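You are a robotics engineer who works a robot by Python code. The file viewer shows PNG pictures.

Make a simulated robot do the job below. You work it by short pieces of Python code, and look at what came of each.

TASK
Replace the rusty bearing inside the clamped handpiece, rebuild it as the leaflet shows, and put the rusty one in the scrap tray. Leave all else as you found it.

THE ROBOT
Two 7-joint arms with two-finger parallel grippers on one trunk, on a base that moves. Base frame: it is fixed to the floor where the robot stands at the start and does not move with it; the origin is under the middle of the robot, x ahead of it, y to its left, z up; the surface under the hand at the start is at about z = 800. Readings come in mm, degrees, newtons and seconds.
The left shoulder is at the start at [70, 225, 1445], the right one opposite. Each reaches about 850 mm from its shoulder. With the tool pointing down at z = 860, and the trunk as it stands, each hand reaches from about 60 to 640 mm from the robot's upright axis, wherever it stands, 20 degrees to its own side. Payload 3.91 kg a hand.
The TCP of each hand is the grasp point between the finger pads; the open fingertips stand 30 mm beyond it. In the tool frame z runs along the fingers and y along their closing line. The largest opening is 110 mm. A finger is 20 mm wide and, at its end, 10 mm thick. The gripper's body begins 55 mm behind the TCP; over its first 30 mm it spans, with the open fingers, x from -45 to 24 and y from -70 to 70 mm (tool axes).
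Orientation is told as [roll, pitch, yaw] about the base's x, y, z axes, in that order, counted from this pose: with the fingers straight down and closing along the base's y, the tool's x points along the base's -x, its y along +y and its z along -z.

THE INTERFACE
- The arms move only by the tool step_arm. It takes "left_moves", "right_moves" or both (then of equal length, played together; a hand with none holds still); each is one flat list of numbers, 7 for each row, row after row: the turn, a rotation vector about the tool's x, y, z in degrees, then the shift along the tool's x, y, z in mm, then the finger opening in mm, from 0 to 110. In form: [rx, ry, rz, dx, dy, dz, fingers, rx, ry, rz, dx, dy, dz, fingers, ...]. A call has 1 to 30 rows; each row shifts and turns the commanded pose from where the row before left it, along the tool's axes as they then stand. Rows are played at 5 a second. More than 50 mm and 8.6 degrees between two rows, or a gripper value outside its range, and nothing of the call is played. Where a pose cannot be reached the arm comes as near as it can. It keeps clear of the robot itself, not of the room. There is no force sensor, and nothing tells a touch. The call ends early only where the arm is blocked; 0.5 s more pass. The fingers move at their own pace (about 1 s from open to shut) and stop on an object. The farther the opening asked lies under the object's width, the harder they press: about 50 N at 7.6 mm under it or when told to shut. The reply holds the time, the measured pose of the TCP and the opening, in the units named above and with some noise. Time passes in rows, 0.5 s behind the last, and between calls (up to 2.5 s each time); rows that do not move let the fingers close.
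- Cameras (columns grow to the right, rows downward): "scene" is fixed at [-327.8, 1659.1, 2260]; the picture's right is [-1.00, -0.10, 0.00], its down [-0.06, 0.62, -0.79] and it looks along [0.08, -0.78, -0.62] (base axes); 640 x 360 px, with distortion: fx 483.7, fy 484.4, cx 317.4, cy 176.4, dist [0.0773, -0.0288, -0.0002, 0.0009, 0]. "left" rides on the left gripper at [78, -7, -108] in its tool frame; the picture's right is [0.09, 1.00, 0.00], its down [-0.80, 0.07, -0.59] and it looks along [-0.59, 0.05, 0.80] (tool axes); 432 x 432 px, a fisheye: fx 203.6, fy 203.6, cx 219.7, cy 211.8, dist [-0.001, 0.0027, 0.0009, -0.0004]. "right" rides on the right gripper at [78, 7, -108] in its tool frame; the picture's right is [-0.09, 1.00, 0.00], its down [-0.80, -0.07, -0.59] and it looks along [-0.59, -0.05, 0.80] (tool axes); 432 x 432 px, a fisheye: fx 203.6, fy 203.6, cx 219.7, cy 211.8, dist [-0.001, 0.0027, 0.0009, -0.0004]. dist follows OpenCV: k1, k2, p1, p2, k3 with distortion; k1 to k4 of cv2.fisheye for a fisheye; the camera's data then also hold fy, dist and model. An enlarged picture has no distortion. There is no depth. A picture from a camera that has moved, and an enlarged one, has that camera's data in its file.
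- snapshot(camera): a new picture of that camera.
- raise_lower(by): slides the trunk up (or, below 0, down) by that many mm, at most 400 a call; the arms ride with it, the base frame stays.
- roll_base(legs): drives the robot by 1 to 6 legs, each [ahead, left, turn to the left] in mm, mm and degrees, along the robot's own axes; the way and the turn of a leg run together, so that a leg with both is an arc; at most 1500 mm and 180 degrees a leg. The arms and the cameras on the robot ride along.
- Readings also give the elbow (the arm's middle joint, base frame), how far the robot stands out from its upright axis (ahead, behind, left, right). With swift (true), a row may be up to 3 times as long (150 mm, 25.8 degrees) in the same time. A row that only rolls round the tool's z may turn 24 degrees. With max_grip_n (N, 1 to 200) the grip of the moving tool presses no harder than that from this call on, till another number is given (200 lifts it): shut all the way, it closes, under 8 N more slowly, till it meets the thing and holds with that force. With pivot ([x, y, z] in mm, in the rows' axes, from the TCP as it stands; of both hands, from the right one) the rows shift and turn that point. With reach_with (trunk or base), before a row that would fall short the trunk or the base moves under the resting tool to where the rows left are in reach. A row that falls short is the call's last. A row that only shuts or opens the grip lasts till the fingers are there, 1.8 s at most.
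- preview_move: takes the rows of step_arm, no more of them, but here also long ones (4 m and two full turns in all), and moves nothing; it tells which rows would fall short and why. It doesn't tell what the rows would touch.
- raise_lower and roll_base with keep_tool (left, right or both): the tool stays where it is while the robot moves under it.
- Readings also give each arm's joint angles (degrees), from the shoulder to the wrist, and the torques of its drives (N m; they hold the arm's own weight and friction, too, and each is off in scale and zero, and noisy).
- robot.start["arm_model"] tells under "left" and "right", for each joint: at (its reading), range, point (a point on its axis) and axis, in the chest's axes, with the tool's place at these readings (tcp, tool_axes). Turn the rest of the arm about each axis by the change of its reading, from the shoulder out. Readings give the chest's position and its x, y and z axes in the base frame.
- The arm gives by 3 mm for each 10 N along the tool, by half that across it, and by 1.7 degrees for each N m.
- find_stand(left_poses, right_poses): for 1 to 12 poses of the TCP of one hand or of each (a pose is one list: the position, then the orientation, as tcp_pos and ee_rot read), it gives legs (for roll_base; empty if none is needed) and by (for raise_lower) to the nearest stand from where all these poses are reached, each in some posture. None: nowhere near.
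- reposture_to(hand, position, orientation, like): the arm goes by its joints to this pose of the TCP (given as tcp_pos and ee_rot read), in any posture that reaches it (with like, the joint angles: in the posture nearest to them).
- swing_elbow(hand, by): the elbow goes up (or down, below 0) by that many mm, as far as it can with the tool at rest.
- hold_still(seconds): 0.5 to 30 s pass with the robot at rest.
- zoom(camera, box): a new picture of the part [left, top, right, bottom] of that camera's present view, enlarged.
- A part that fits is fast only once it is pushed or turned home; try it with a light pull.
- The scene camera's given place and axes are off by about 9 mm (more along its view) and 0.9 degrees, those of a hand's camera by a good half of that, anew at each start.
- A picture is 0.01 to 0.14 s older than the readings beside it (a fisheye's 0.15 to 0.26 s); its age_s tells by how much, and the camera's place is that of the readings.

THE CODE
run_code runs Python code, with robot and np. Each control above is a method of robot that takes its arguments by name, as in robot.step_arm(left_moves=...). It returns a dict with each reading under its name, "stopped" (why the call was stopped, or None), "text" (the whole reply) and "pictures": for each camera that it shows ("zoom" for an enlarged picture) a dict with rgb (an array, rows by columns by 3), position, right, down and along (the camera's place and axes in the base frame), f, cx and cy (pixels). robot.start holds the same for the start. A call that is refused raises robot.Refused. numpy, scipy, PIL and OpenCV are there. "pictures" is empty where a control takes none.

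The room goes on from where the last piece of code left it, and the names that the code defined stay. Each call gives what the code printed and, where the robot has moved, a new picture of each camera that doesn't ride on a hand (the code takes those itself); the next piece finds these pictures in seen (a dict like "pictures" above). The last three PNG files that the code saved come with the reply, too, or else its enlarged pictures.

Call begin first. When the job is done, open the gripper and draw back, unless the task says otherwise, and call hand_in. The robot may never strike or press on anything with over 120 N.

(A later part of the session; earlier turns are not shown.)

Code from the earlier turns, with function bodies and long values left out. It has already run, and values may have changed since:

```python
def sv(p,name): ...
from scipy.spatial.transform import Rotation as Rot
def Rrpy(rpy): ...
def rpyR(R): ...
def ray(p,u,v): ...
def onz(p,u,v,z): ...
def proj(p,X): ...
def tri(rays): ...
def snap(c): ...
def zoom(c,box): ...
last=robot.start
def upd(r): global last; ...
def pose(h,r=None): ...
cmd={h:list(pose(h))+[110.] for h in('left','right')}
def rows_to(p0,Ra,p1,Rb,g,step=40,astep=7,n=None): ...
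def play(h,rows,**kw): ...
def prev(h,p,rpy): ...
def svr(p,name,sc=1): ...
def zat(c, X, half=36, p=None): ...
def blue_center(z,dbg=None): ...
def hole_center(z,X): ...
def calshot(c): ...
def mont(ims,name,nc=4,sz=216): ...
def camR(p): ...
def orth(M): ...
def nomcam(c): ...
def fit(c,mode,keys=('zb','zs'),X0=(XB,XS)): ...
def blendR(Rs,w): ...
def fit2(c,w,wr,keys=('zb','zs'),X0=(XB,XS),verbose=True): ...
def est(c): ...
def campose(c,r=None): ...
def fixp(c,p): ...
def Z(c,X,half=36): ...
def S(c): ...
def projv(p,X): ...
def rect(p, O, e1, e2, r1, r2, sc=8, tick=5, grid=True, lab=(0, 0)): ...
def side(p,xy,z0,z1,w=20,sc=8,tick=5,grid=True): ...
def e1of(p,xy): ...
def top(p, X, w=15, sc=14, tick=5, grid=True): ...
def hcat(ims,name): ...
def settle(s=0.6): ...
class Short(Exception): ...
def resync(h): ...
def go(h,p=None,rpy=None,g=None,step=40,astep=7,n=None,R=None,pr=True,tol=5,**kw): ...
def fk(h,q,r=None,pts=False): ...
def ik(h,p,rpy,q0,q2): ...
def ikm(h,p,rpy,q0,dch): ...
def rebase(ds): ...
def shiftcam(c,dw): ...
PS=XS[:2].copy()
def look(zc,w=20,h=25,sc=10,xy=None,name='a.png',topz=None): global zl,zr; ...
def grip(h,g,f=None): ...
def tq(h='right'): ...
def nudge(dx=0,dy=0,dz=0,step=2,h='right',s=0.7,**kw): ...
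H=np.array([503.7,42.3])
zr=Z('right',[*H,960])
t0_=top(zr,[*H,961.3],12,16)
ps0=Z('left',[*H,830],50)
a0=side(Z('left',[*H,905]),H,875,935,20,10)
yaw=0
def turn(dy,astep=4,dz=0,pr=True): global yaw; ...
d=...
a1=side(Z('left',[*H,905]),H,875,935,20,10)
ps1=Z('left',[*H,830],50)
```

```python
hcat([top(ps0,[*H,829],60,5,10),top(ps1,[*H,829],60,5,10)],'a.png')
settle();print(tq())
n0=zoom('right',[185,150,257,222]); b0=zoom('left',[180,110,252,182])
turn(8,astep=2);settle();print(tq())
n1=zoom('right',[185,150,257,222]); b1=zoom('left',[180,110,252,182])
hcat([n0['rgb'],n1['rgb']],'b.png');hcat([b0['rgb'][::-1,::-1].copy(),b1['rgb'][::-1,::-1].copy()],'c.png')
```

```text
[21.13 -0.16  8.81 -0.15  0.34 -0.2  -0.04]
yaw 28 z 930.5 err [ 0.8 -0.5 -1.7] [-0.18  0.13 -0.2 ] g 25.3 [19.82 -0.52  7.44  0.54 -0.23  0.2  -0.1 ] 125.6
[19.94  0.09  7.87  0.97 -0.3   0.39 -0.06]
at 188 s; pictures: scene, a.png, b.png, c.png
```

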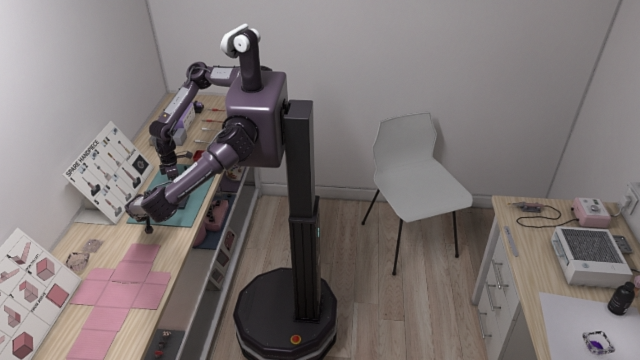

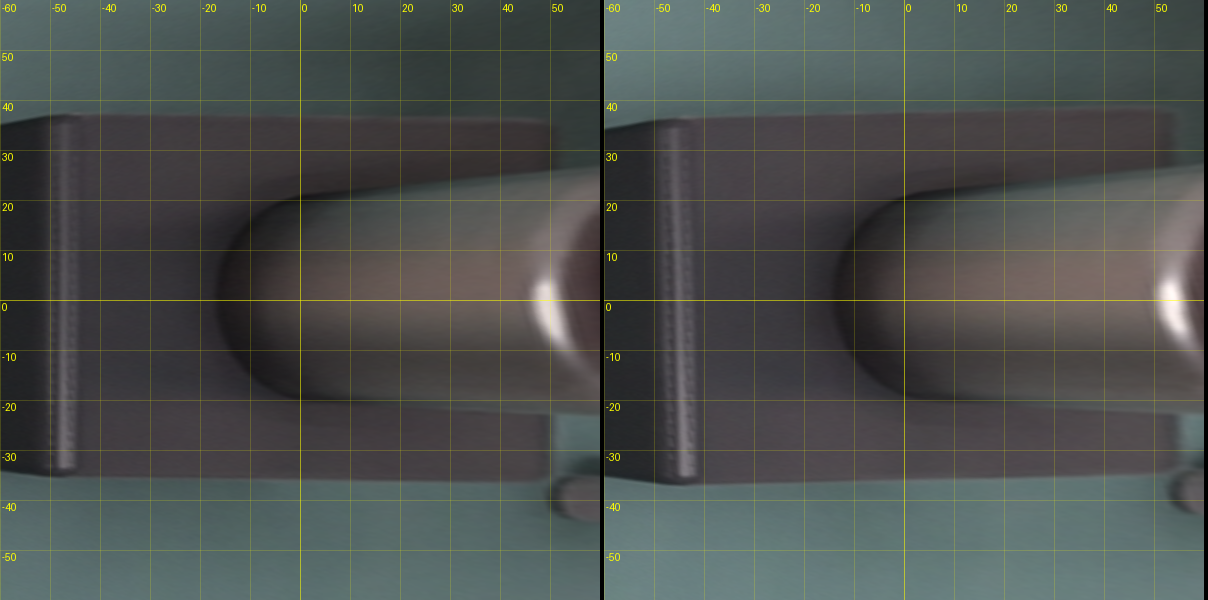

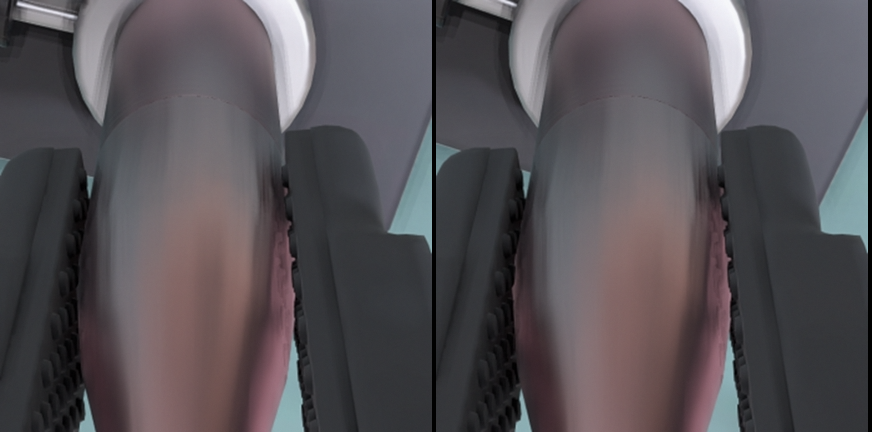

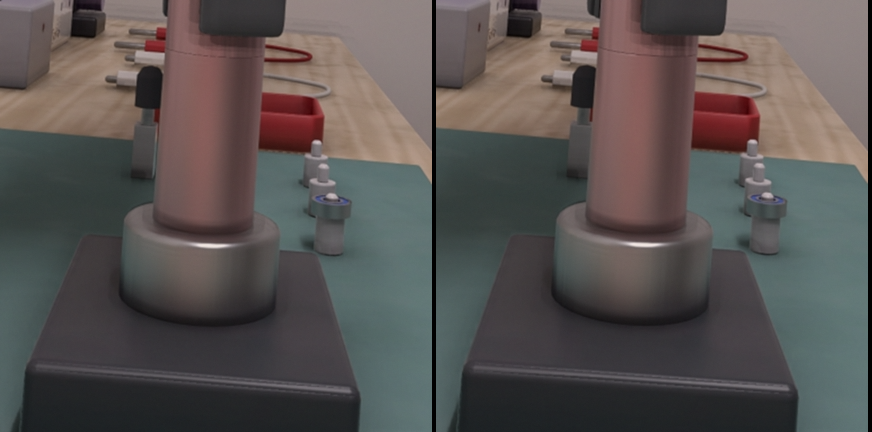

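```python
def jl(z0=880,z1=910,w=18,sc=14):
    return side(Z('left',[*H,(z0+z1)/2]),H,z0,z1,w,sc,grid=False)[0]
def basev(): return top(Z('left',[*H,830],50),[*H,829],60,3.5,10)
turn(2,dz=-0.6)
ims=[];bs=[]
for i in range(3):
    turn(20,astep=4);settle();ims.append(jl());bs.append(basev())
hcat(ims,'a.png');hcat(bs,'b.png')
```

```text
yaw 30 z 929.9 err [ 0.7 -0.5 -1.1] [-0.14  0.04 -0.8 ] g 25.3 [18.75 -1.02  7.4   0.8  -0.09  0.52 -0.09] 124.1
yaw 50 z 929.9 err [ 0.8 -0.6 -1. ] [-0.15  0.13 -0.2 ] g 25.3 [18.95 -1.08  6.67  0.66 -0.02  0.46  0.06] 106.2
yaw 70 z 929.9 err [ 0.8 -0.7 -0.9] [-0.22 -0.03  0.1 ] g 25.3 [18.37 -0.67  6.53  0.8   0.06  0.62  0.11] 87.9
yaw 90 z 929.9 err [-0.6 -1.1 -0.7] [-0.3 -0.2  0.1] g 25.3 [18.92 -1.39  7.65  0.03  0.74  0.23  0.07] 69.1
at 195 s; pictures: scene, a.png, b.png
```

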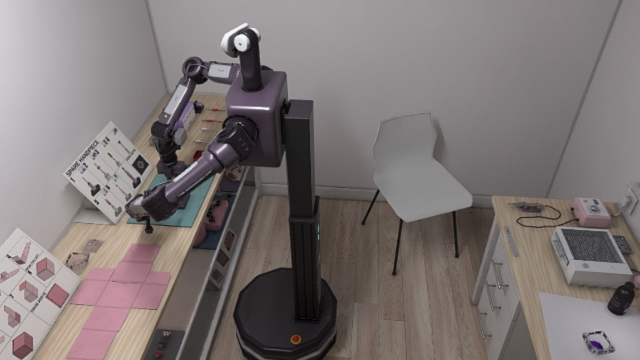

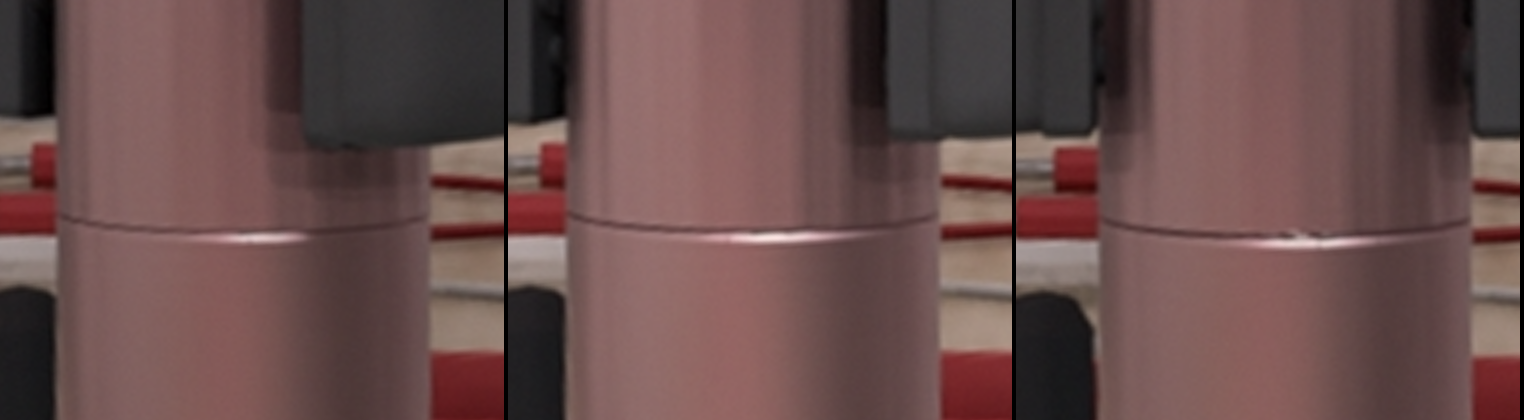

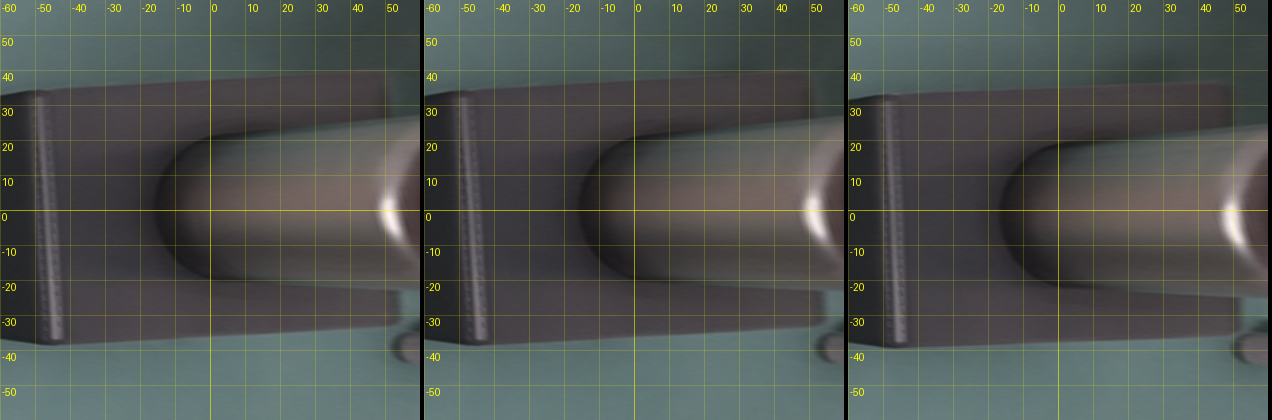

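```python
ims=[];bs=[]
for i in range(3):
    turn(60,astep=6,dz=0.3);settle();ims.append(side(Z('left',[*H,895]),H,880,910,18,12,tick=5));bs.append(basev())
hcat(ims,'a.png');hcat(bs,'b.png');print(last['right_joint angles'])
```

```text
yaw 150 z 930.1999999999999 err [-0.5 -0.7 -0.7] [-0.1  -0.17 -0.1 ] g 25.3 [20.05  0.23  7.76 -0.62  0.51  0.01  0.09] 7.5
yaw 210 z 930.4999999999999 err [-0.2  0.4 -0.4] [ 0.17  0.1  -0.3 ] g 25.3 [20.61  0.04  6.86 -1.63  0.55 -0.21  0.09] -50.1
yaw 270 z 930.7999999999998 err [-0.6  0.7 -0.4] [ 0.1  0.1 -0.5] g 25.3 [20.81  1.23  6.3  -1.48  0.02 -0.43  0.11] -110.3
[92.8, 18.2, -129.3, 87.0, -51.5, 4.4, -110.3]
at 204 s; pictures: scene, a.png, b.png
```

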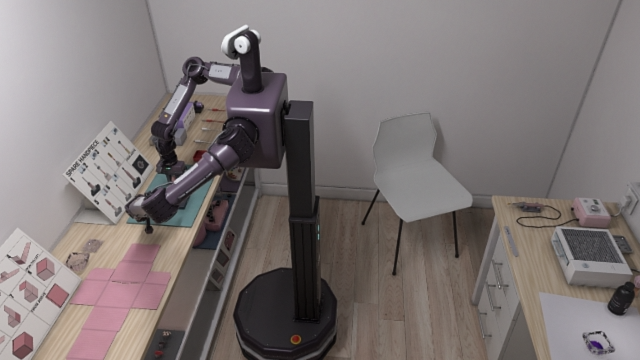

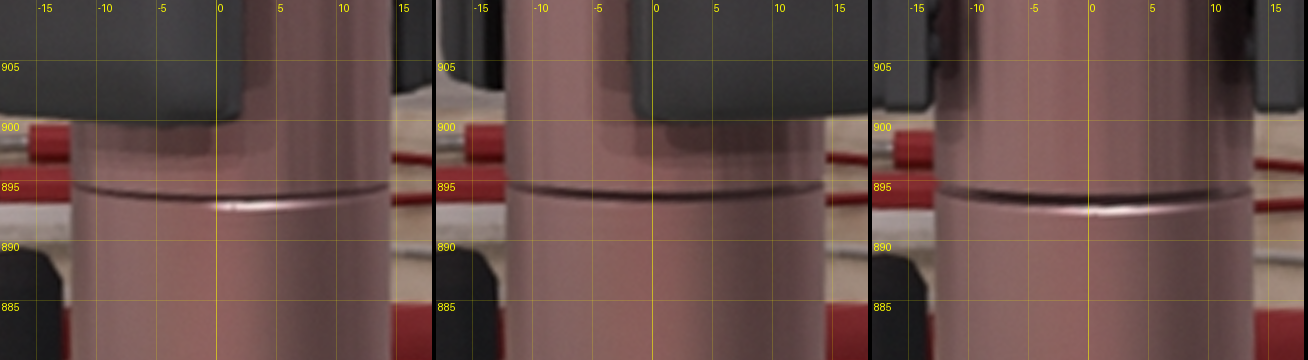

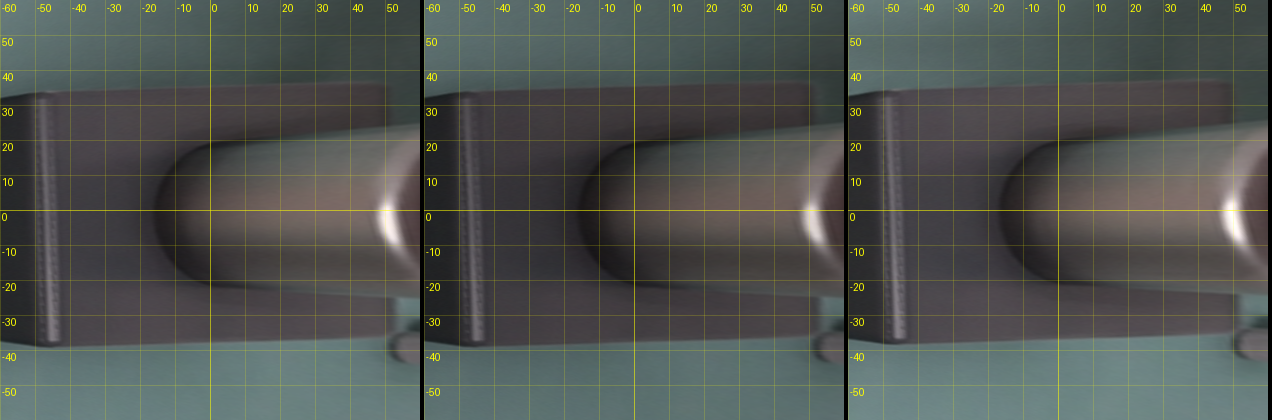

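```python
def jv(z0=880,z1=910): return side(Z('left',[*H,(z0+z1)/2]),H,z0,z1,18,12,tick=5)
nudge(0,0,1.8,step=1);print(tq());a=jv()
nudge(0,0,-1.8,step=1);print(tq());b=jv()
hcat([a,b],'a.png')
```

```text
right cmd [502.1  42.3 932.6] [  0.   0. -90.] err [-0.6  0.6 -2.2] [ 0.2  0.1 -0.5] g 25.3 t 204.7
[21.48  1.3   6.81 -2.6  -0.34 -0.44  0.12]
right cmd [502.1  42.3 930.8] [  0.   0. -90.] err [-0.6  0.6 -0.4] [ 0.2  0.1 -0.6] g 25.3 t 206.0
[20.07  1.66  6.26 -2.61 -0.06 -0.63  0.14]
at 207 s; pictures: scene, a.png
```

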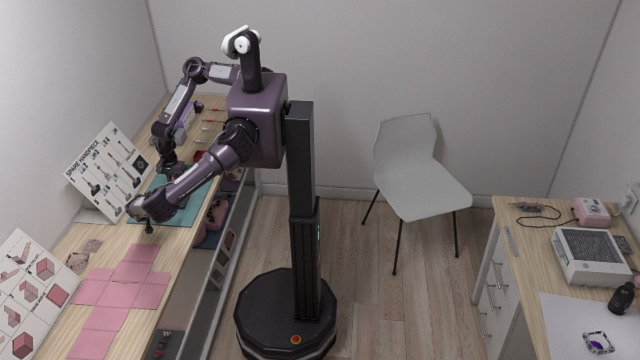

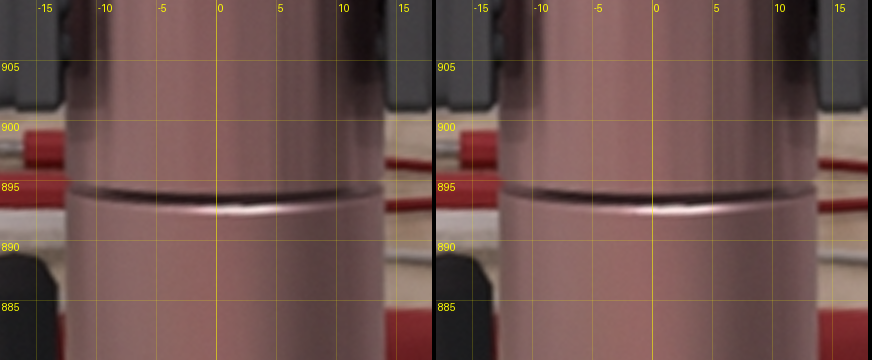

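```python
grip('right',45)
turn(-135,astep=8);turn(-135,astep=8);settle()
total=270
look(905,25,30,10)
```

```text
grip 45.4 err [ 0.  -0.8 -2.2] [18.11, 0.74, 6.24, -1.21, 0.05, -0.11, 0.1]
yaw 135 z 930.7999999999998 err [-0.3 -0.6 -1.2] [ 0.   0.  -0.5] g 45.4 [17.5   0.01  7.18  1.27  0.09 -0.16  0.14] 11.0
yaw 0 z 930.7999999999998 err [-0.2 -0.2 -0.9] [-0.3 -0.1 -0.2] g 45.4 [16.93  0.35  6.81  2.05 -0.07 -0.1   0.07] 141.8
at 217 s; pictures: scene, a.png
```

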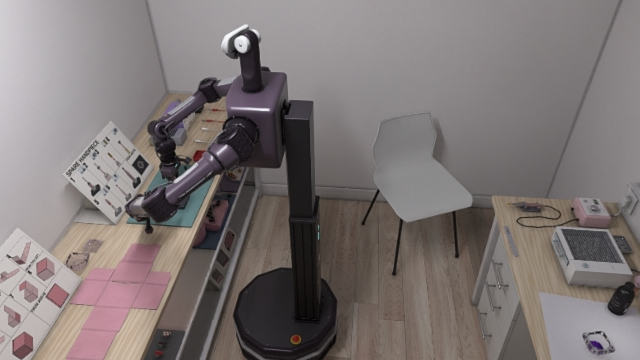

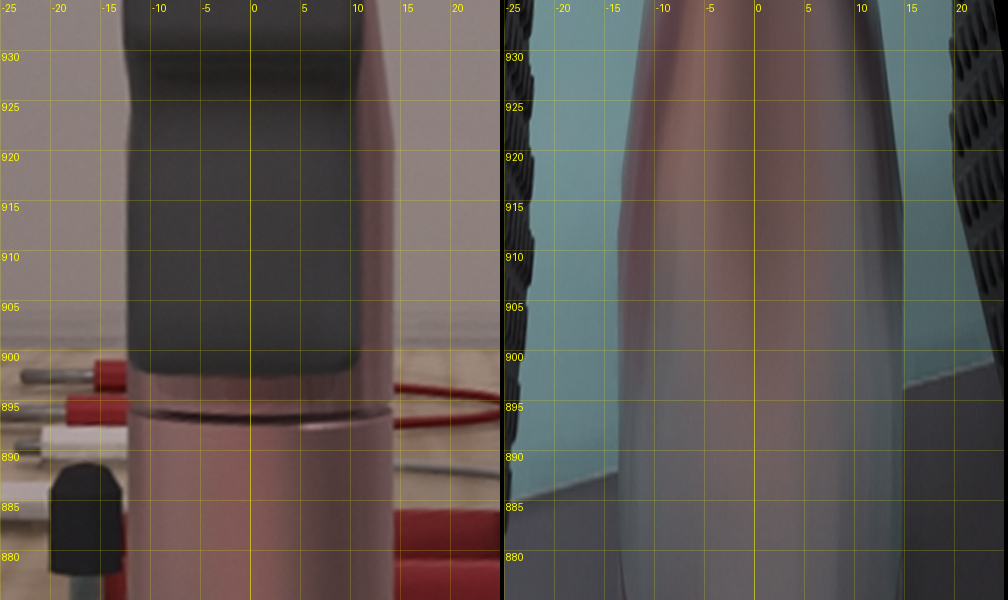

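```python
nudge(-0.9,-0.3,0.5)
grip('right',0,40)
nudge(0,0,0.6)
ims=[]
for i in range(4):
    turn(45,astep=6,dz=0.19);total+=45;settle();ims.append(jv())
hcat(ims,'a.png');basev().save('b.png')
```

```text
right cmd [501.2  42.  931.3] [ 0.  0. -0.] err [-0.1  1.  -2.3] [-0.2  0.  -0.1] g 45.4 t 217.9
grip 25.6 err [-0.9  0.1 -1.5] [17.82, 0.16, 7.44, 2.07, 0.28, -0.13, 0.11]
right cmd [501.2  42.  931.9] [ 0.  0. -0.] err [-0.9  0.1 -2.1] [-0.2 -0.   0.1] g 25.6 t 220.9
yaw 45 z 932.0899999999999 err [-0.8   0.   -2.09] [-0.07  0.07 -0.1 ] g 25.6 [19.74 -0.53  8.63  1.55  0.36 -0.08  0.12] 99.4
yaw 90 z 932.28 err [-0.6  -0.1  -2.08] [-0.1  0.  -0.2] g 25.6 [18.41  0.03  7.88  1.2   0.53 -0.07  0.11] 58.2
yaw 135 z 932.47 err [-0.4   0.   -2.17] [-0.   -0.14 -0.1 ] g 25.6 [19.09 -0.31  7.35 -0.15  0.47 -0.17  0.12] 17.1
yaw 180 z 932.6600000000001 err [ 0.6  -0.7  -3.76] [0.2 0.  0.1] g 25.6 [18.02  0.52  5.75 -1.94 -0.31 -0.15  0.13] -24.1
at 232 s; pictures: scene, a.png, b.png
```

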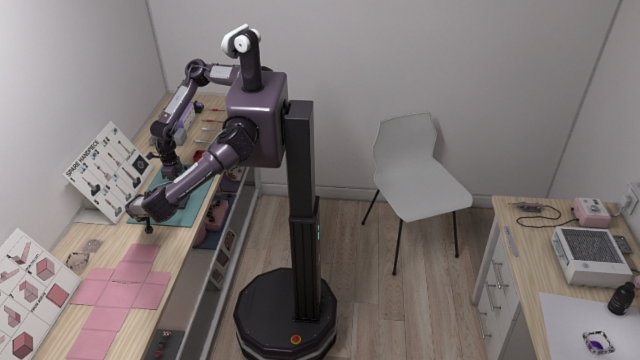

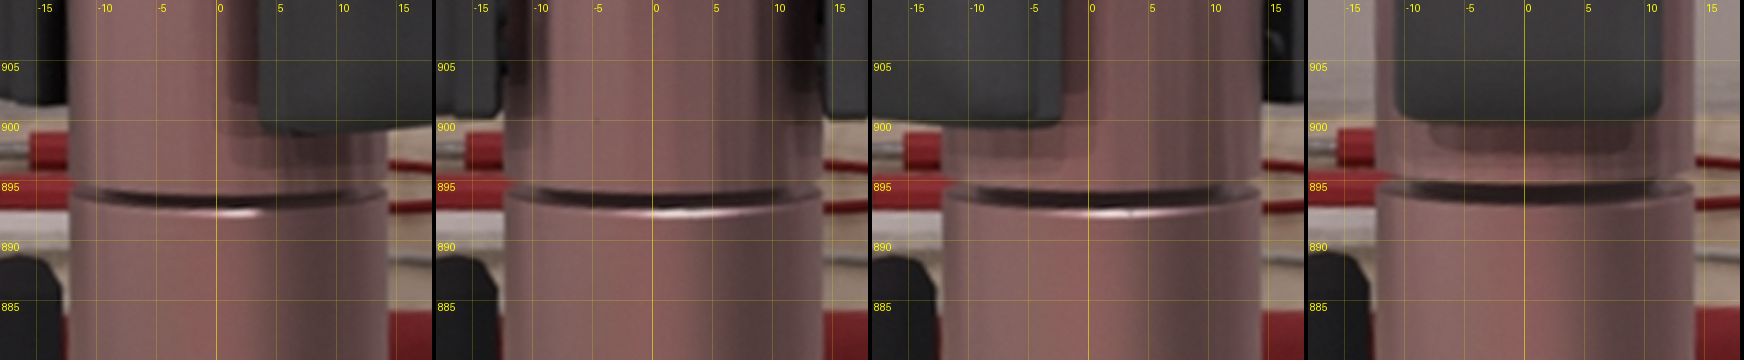

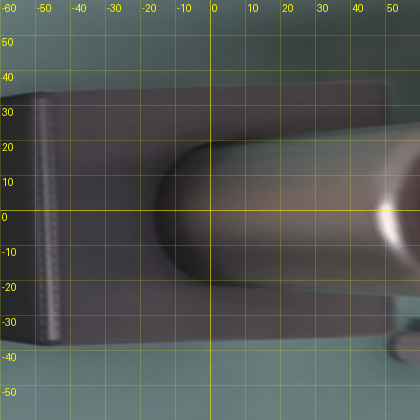

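```python
def pulltest(d=1.8):
    z0=pose('right')[0][2];t0=tq()
    nudge(0,0,d,step=1,pr=False);z1=pose('right')[0][2];t1=tq();im=jv()
    print('pull: rose',round(z1-z0,2),'dtq',t1-t0)
    return z1-z0,im
d,a=pulltest();ims=[a]
if d<0.9:
    nudge(0,0,-1.8,step=1)
    turn(90,astep=6,dz=0.37);total+=90;settle()
    d,a=pulltest();ims.append(a)
hcat(ims,'a.png');print(total)
```

```text
time_s: 232.7
left_tcp_pos: [503.8, 198.2, 935.0]
left_ee_rot: [0.0, -57.8, -90.1]
left_grip_width: 109.8
left_joint angles: [62.0, 41.3, -102.5, 80.6, -19.4, 30.6, 42.0]
left_joint torques: [17.13, 0.9, 6.7, 4.07, 1.06, 0.46, 0.14]
left_elbow: [298.4, 556.7, 1257.7]
right_tcp_pos: [501.8, 41.3, 928.9]
right_ee_rot: [0.0, 0.0, 180.0]
right_grip_width: 25.6
right_joint angles: [89.0, 20.4, -123.9, 85.9, -55.6, 1.0, -23.8]
right_joint torques: [20.38, 0.77, 7.59, 0.04, -0.44, 0.26, 0.18]
right_elbow: [375.9, -163.5, 1358.7]
right joints allow a turn about the tool's z of: [210.0, -160.0]
trunk travel left (down, up): [-868.0, 72.0]
robot x, y, heading: [18.1, 146.3, -0.1]
stands out: [584.0, 265.0, 483.0, 392.0]
chest position: [27.3, 151.4, 1373.8]
chest axes: [[1.0, -0.0012, -0.0055], [0.0012, 1.0, -0.0004], [0.0055, 0.0004, 1.0]]
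Traceback (most recent call last):
  File "code47", line 6, in <module>
    d,a=pulltest();ims=[a]
        ~~~~~~~~^^
  File "code47", line 3, in pulltest
    nudge(0,0,d,step=1,pr=False);z1=pose('right')[0][2];t1=tq();im=jv()
    ~~~~~^^^^^^^^^^^^^^^^^^^^^^^
  File "code35", line 2, in nudge
    go(h,cmd[h][0]+np.array([dx,dy,dz]),step=step,**kw);settle(s)
    ~~^^^^^^^^^^^^^^^^^^^^^^^^^^^^^^^^^^^^^^^^^^^^^^^^^
  File "code17", line 15, in go
    print(r['text']); raise Short()
                      ^^^^^^^^^^^^^
Short
at 233 s; pictures: scene
```

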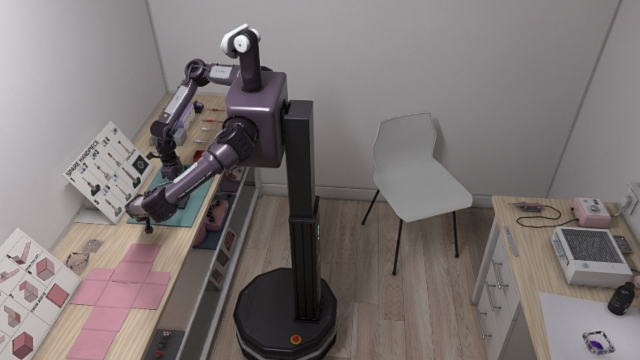

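```python
nudge(0,0,-2.3,step=1);print(tq())
turn(90,astep=6,dz=0.37);total+=90;settle()
def pulltest(d=1.8):
    z0=pose('right')[0][2];t0=tq()
    nudge(0,0,d,step=1,pr=False,tol=8);z1=pose('right')[0][2];t1=tq();im=jv()
    print('pull: rose',round(z1-z0,2),'dtq',t1-t0)
    return z1-z0,im
b=jv()
d,a=pulltest()
hcat([b,a],'a.png');print(total)
```

```text
right cmd [501.2   42.   932.16] [  0.   0. 180.] err [ 0.6  -0.7  -3.26] [0. 0. 0.] g 25.6 t 233.5
[17.7   0.02  6.19 -0.71  0.49 -0.1   0.1 ]
yaw 270 z 932.5300000000001 err [ 0.4  -0.5  -3.23] [0.  0.1 0. ] g 25.6 [17.5   0.46  5.25 -1.44  0.2  -0.33  0.04] -111.0
pull: rose 0.0 dtq [ 3.15  0.48  0.77 -0.68 -0.36 -0.13  0.07]
540
at 240 s; pictures: scene, a.png
```

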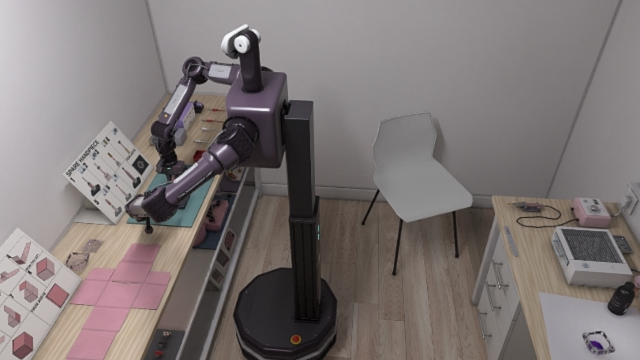

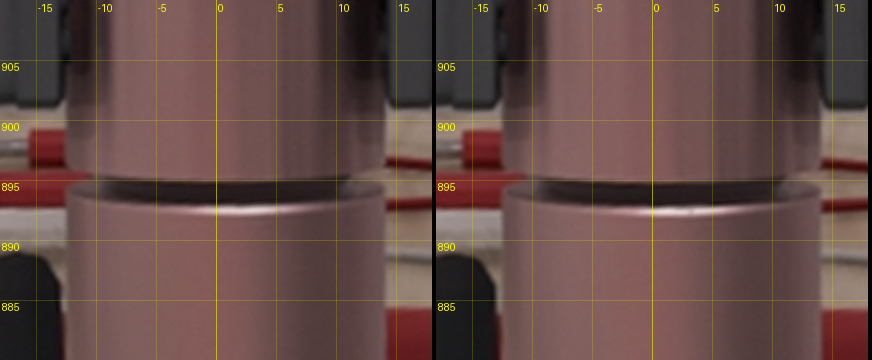

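```python
nudge(0,0,-1.8,step=1)
grip('right',45)
turn(-135,astep=8);turn(-135,astep=8);settle()
look(905,25,30,10)
```

```text
right cmd [501.2   42.   932.53] [  0.   0. -90.] err [ 0.5  -0.5  -3.23] [ 0.   0.1 -0.1] g 25.6 t 240.3
grip 45.3 err [ 0.2  -0.8  -2.73] [17.99, 0.54, 5.91, -1.01, 0.07, -0.1, 0.07]
yaw 135 z 932.5300000000001 err [-2.   -0.9  -3.03] [0.07 0.07 0.1 ] g 45.3 [18.14  0.92  6.85  0.85 -0.01  0.    0.08] 10.5
yaw 0 z 932.5300000000001 err [ 0.    0.2  -2.43] [-0.1 -0.2 -0.2] g 45.3 [17.34  1.07  6.93  2.19  0.17 -0.21  0.11] 142.1
at 251 s; pictures: scene, a.png
```

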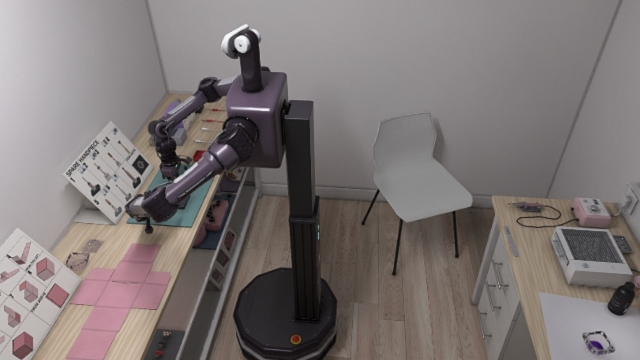

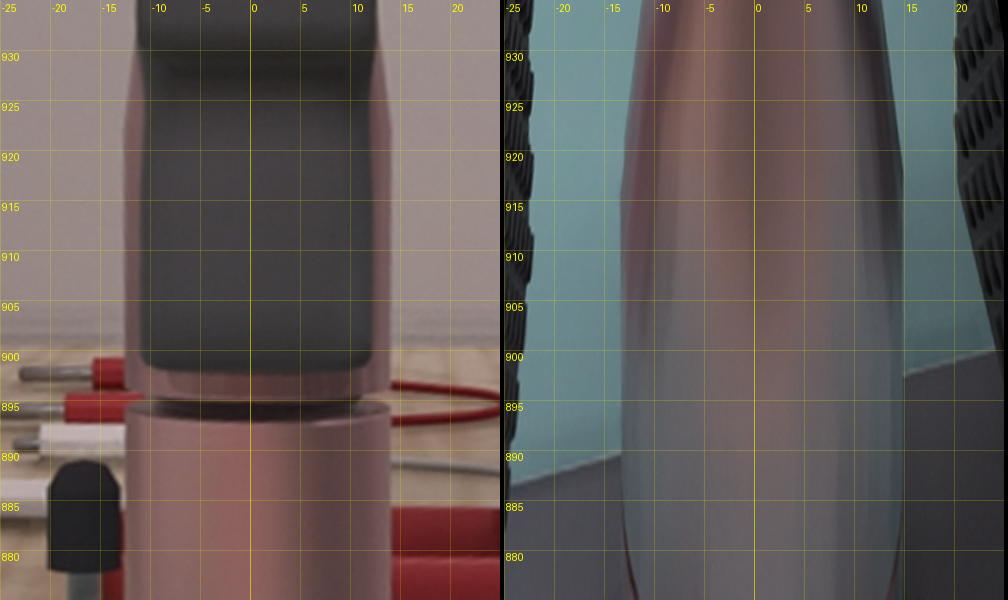

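```python
nudge(0.2,-0.2,1.5)
grip('right',0,40)
ims=[]
for i in range(3):
    turn(90,astep=6,dz=0.38);total+=90;settle()
    d,a=pulltest();ims.append(a)
    if d>0.9: break
    nudge(0,0,-1.8,step=1,pr=False,tol=8)
hcat(ims,'a.png');print(total)
```

```text
right cmd [501.4   41.8  934.03] [ 0.  0. -0.] err [-1.2  -0.6  -3.23] [-0.  -0.2  0. ] g 45.3 t 251.4
grip 25.1 err [-1.6  -0.1  -2.73] [18.33, 1.63, 7.31, 1.26, -0.14, -0.5, 0.14]
yaw 90 z 934.4100000000001 err [-0.3  -0.4  -3.51] [-0.  -0.1  0. ] g 25.1 [18.55 -0.23  7.32  0.79  0.32 -0.13  0.1 ] 57.8
pull: rose 0.0 dtq [ 1.61 -0.2   0.83  0.   -0.05 -0.05 -0.04]
yaw 180 z 934.7900000000001 err [ 0.2   0.1  -3.49] [0.1 0.1 0.3] g 25.1 [16.34  0.56  5.19  0.62 -0.47  0.36  0.05] -24.6
pull: rose 0.0 dtq [ 0.69  0.27  0.28  0.3  -0.11  0.02  0.  ]
yaw 270 z 935.1700000000001 err [-0.5   0.2  -2.67] [-0.   0.1  0.5] g 25.1 [17.37  0.43  4.46 -1.66 -0.06 -0.14  0.14] -110.7
pull: rose 0.0 dtq [ 1.54  0.49  0.86 -0.57 -0.07 -0.04  0.07]
810
at 274 s; pictures: scene, a.png
```

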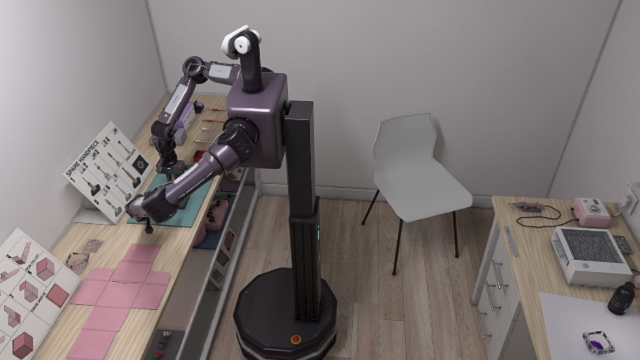

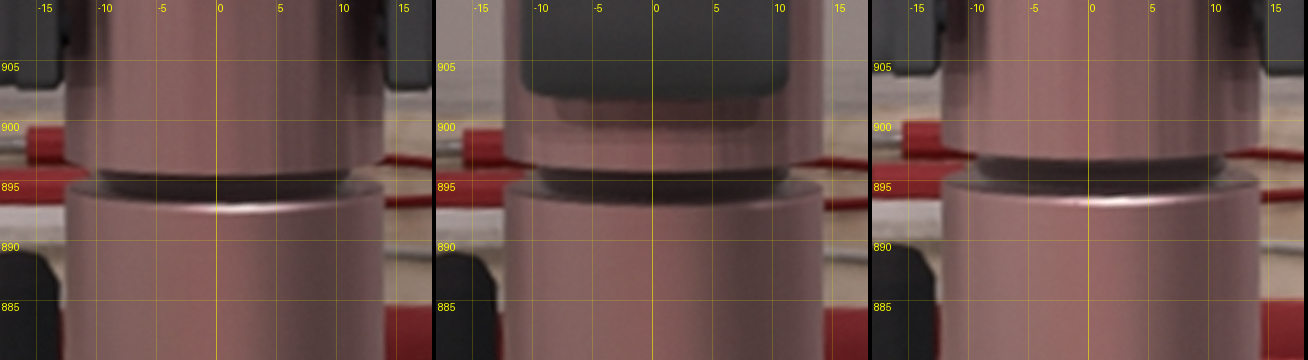

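```python
print(tq());b=jv()
d,a=pulltest(3);print(tq());hcat([b,a],'a.png')
```

```text
[17.99  0.83  5.08 -1.85 -0.13 -0.4   0.18]
pull: rose 0.0 dtq [ 3.28  0.22  1.77 -1.01 -0.27 -0.01 -0.05]
[21.27  1.05  6.85 -2.86 -0.4  -0.41  0.13]
at 276 s; pictures: scene, a.png
```

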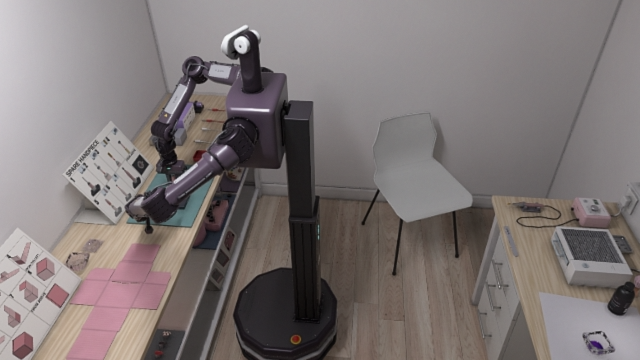

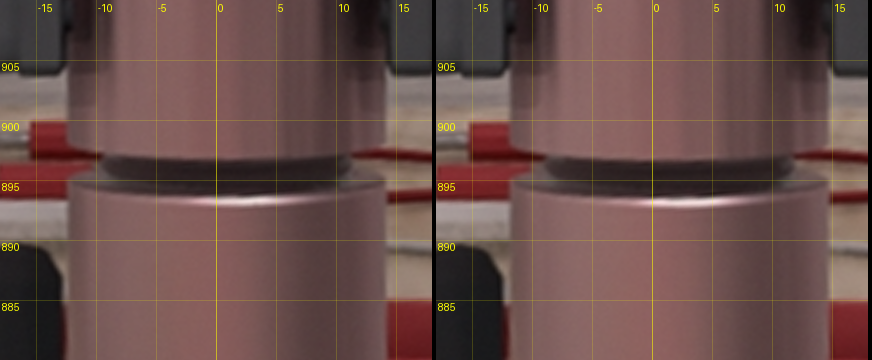

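```python
nudge(0,0,-3,step=1,tol=8)
grip('right',45)
turn(-135,astep=8);turn(-135,astep=8);settle()
look(905,25,30,10)
```

```text
right cmd [501.4   41.8  935.17] [  0.   0. -90.] err [-0.4   0.1  -2.67] [-0.   0.2  0.3] g 25.1 t 276.3
grip 45.7 err [ 0.1  -0.4  -4.37] [18.07, 0.39, 6.19, -1.29, 0.1, -0.08, 0.12]
yaw 135 z 935.1700000000001 err [ 0.   -0.4  -4.47] [-0.07  0.21  0.5 ] g 45.7 [17.48 -0.17  7.41  0.52 -0.04 -0.13  0.13] 10.8
yaw 0 z 935.1700000000001 err [-0.5   1.1  -3.07] [-0.1 -0.2  0.3] g 45.7 [17.26 -0.4   7.12  2.06  0.14 -0.19  0.07] 142.3
at 287 s; pictures: scene, a.png
```

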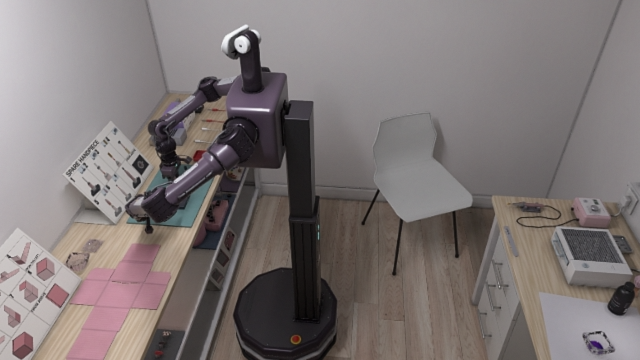

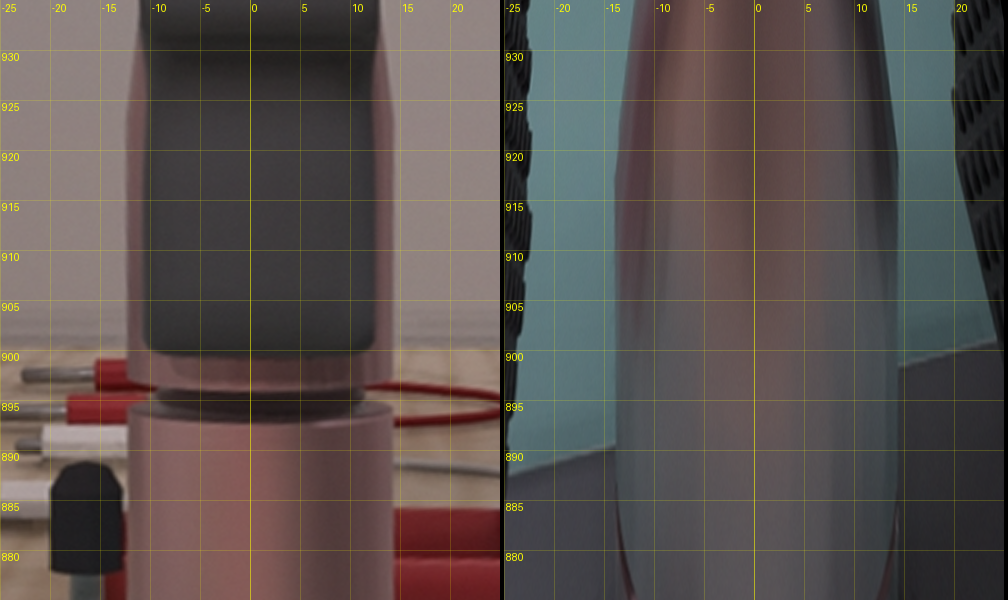

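```python
cmd['right'][0]=cmd['right'][0]+[0,0,-3.3]
nudge(0.3,0,1)
grip('right',0,40)
nudge(0,0,1.2)
ims=[]
for i in range(3):
    turn(90,astep=6,dz=0.38);total+=90;settle()
    d,a=pulltest(1.8);ims.append(a)
    if d>0.9: break
    nudge(0,0,-1.8,step=1,pr=False,tol=8)
hcat(ims,'a.png');print(total)
```

```text
right cmd [501.7   41.8  932.87] [ 0.  0. -0.] err [-0.5   1.   -0.87] [-0.1 -0.2  0.4] g 45.7 t 287.3
grip 25.5 err [-0.1   0.8  -0.47] [16.93, 0.23, 7.01, 1.64, 0.37, -0.09, 0.06]
right cmd [501.7   41.8  934.07] [ 0.  0. -0.] err [-0.1   0.8  -1.67] [-0.2 -0.1  0.5] g 25.5 t 290.3
yaw 90 z 934.4500000000002 err [ 0.6   0.1  -2.45] [ 0.1 -0.1  0.6] g 25.5 [19.12  1.98  6.76  0.1  -0.29 -0.62  0.12] 57.4
pull: rose 0.1 dtq [ 1.02 -0.3   0.85  0.8  -0.33  0.13  0.07]
yaw 180 z 934.8300000000002 err [-0.4  -0.8  -1.83] [0.1 0.1 0.4] g 25.5 [19.77  1.36  6.22 -1.52 -0.08 -0.38  0.09] -24.3
pull: rose 0.0 dtq [ 1.38  0.07  0.61 -0.55  0.08 -0.16 -0.03]
yaw 270 z 935.2100000000002 err [ 0.3   0.3  -1.01] [-0.1  0.2  0.9] g 25.5 [18.37  0.13  6.47 -1.62  0.91 -0.6   0.12] -110.7
pull: rose 0.1 dtq [ 2.88  0.36  1.37  0.22 -0.27  0.09 -0.04]
1080
at 311 s; pictures: scene, a.png
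```

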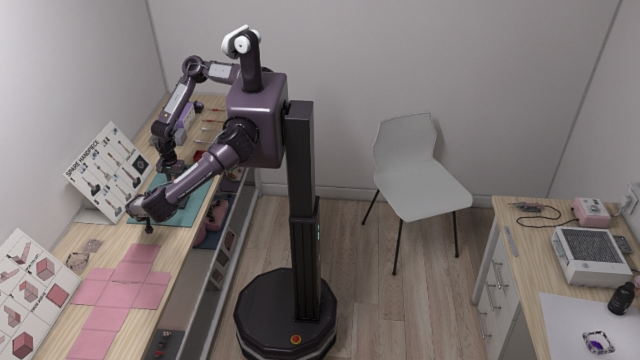

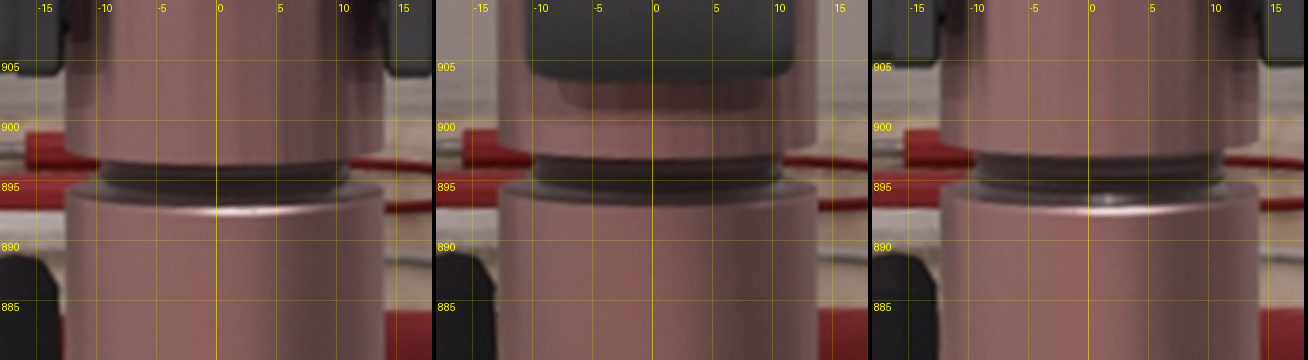

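```python
turn(45,astep=6,dz=0.19);total+=45;settle()
d,a=pulltest(1.8);a.save('a.png');print(tq())
```

```text
yaw 315 z 935.4000000000002 err [-0.9  0.1 -1.4] [-0.21  0.21  0.5 ] g 25.5 [17.05 -0.51  5.63 -1.02  0.44  0.17  0.06] -154.4
pull: rose 1.4 dtq [ 1.07  1.61 -0.13 -0.64 -0.37 -0.21  0.03]
[17.86  0.99  5.77 -1.53  0.02 -0.1   0.12]
at 315 s; pictures: scene, a.png
```

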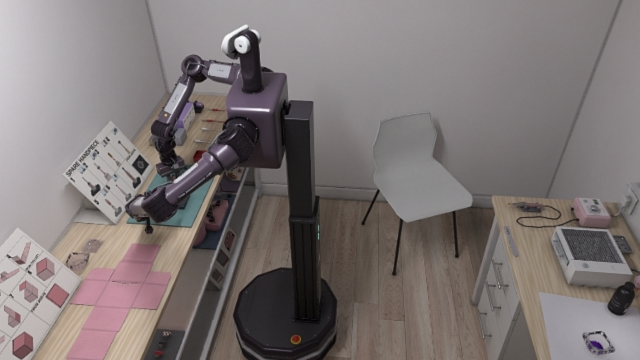

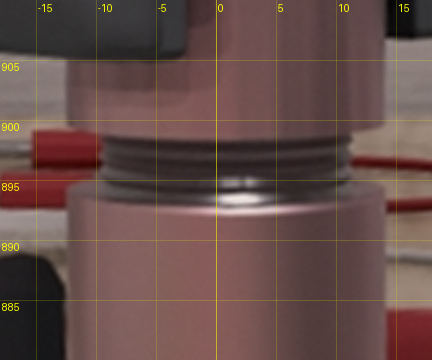

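```python
ims=[]
for dz in(6,12,20):
    nudge(0,0,dz,step=2);print(tq())
    ims.append(side(Z('left',[*H,915]),H,885,955,18,10))
hcat(ims,'a.png')
```

```text
right cmd [501.7  41.8 943.2] [  0.   0. -45.] err [ 0.5  0.1 -2.9] [-0.28  0.14  0.4 ] g 25.5 t 316.0
[17.79  0.78  6.03 -1.3   0.05 -0.03  0.11]
right cmd [501.7  41.8 955.2] [  0.   0. -45.] err [ 0.6  0.8 -2.8] [-0.28  0.14  0.4 ] g 25.5 t 318.3
[17.88  0.68  5.97 -1.49  0.02 -0.09  0.13]
right cmd [501.7  41.8 975.2] [  0.   0. -45.] err [-0.6  0.1 -1.4] [-0.28  0.14  0.4 ] g 25.5 t 321.5
[18.06  0.14  6.1  -1.86  0.03 -0.1   0.18]
at 322 s; pictures: scene, a.png
```

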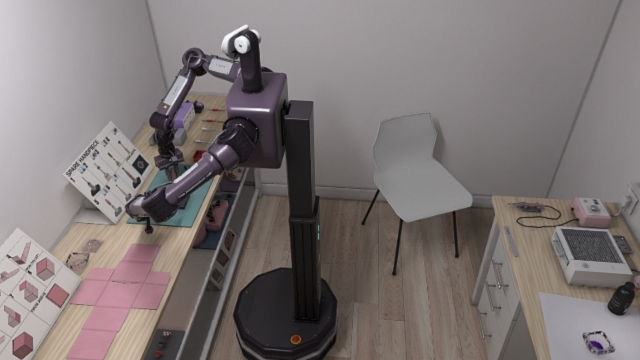

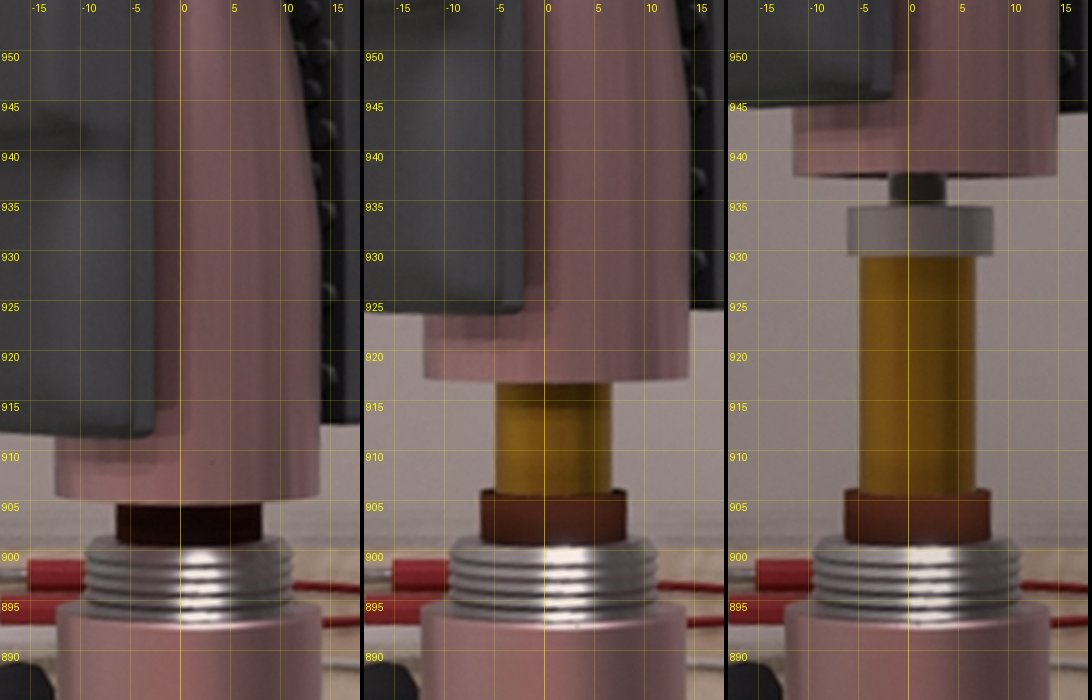

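```python
nudge(0,0,20,step=3);nudge(0,0,25,step=5)
a=side(Z('left',[*H,945]),H,885,985,18,8)
PN=np.array([570.,-70])
go('right',[*PN,1020],step=25)
turn(-160,astep=8);turn(-155,astep=8)
go('right',[*PN,1020],[0,0,0]);yaw=0
go('right',[*PN,860],step=25);settle()
zl=Z('left',[*PN,825]);zr=S('right')
hcat([a,side(zl,PN,795,860,25,10),zr['rgb']],'a.png')
```

```text
right cmd [501.7  41.8 995.2] [  0.   0. -45.] err [ 0.4  1.5 -1.5] [-0.28  0.14  0.4 ] g 25.5 t 323.8
right cmd [ 501.7   41.8 1020.2] [  0.   0. -45.] err [-0.1 -0.2 -2.5] [-0.28  0.14  0.4 ] g 25.5 t 326.0
right cmd [ 570.  -70. 1020.] [  0.   0. -45.] err [ 1.9 -0.3 -0.9] [-0.21  0.21  0.4 ] g 25.5 t 328.4
yaw 155 z 1020.0 err [ 0.8 -0.6 -1.3] [0.17 0.14 0.5 ] g 25.5 [19.04 -0.27  7.16 -0.8   0.    0.02  0.07] -23.3
yaw 0 z 1020.0 err [ 2.2  0.6 -1.5] [-0.   0.1  0.6] g 25.5 [18.93  0.08  7.22 -1.23 -0.02 -0.06  0.02] 132.6
right cmd [ 570.  -70. 1020.] [0. 0. 0.] err [ 2.2  0.6 -1.6] [-0.   0.1  0.6] g 25.5 t 338.6
right cmd [570. -70. 860.] [0. 0. 0.] err [ 1.5  2.  -2.1] [-0.   0.1  0.7] g 25.5 t 341.0
at 342 s; pictures: scene, a.png
```

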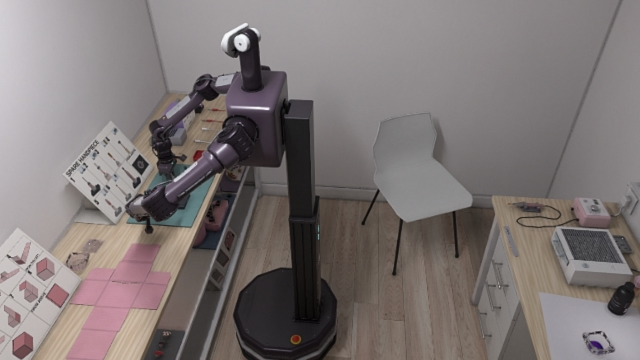

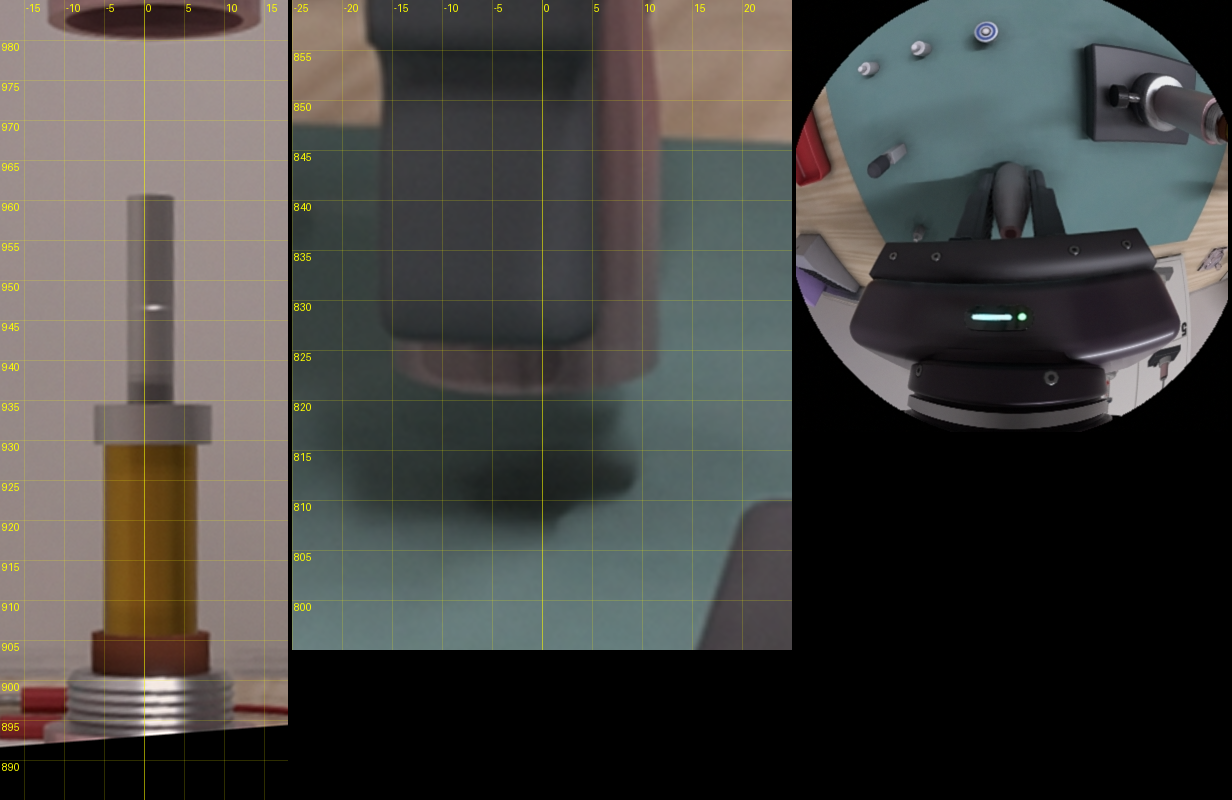

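```python
nudge(0,0,-11,step=3);print(tq(),pose('right')[0])
ims=[]
for i in range(6):
    nudge(0,0,-1,pr=False);print(cmd['right'][0][2],tq(),pose('right')[0])
    ims.append(side(Z('left',[*PN,825]),PN,800,830,18,7))
    if i==0: tq0=tq()
    if tq()[0]<tq0[0]-1.2: break
hcat(ims,'a.png')
```

```text
right cmd [570. -70. 849.] [0. 0. 0.] err [ 1.7  1.  -1.7] [0.1 0.2 0.7] g 25.5 t 342.7
[19.6   1.56  5.01 -1.12  0.05 -0.12  0.12] [571.8 -69.  847.5]
848.0 [19.45  1.43  5.01 -1.03  0.01 -0.08  0.13] [571.3 -69.5 845.2]
847.0 [19.43  1.05  4.91 -1.26  0.04 -0.1   0.1 ] [572.2 -69.1 844.4]
846.0 [18.86  0.53  4.93 -1.24  0.21 -0.1   0.1 ] [572.  -69.8 844.6]
845.0 [17.97  1.07  4.55 -0.86  0.07  0.05  0.14] [571.9 -69.7 844.5]
at 348 s; pictures: scene, a.png
```

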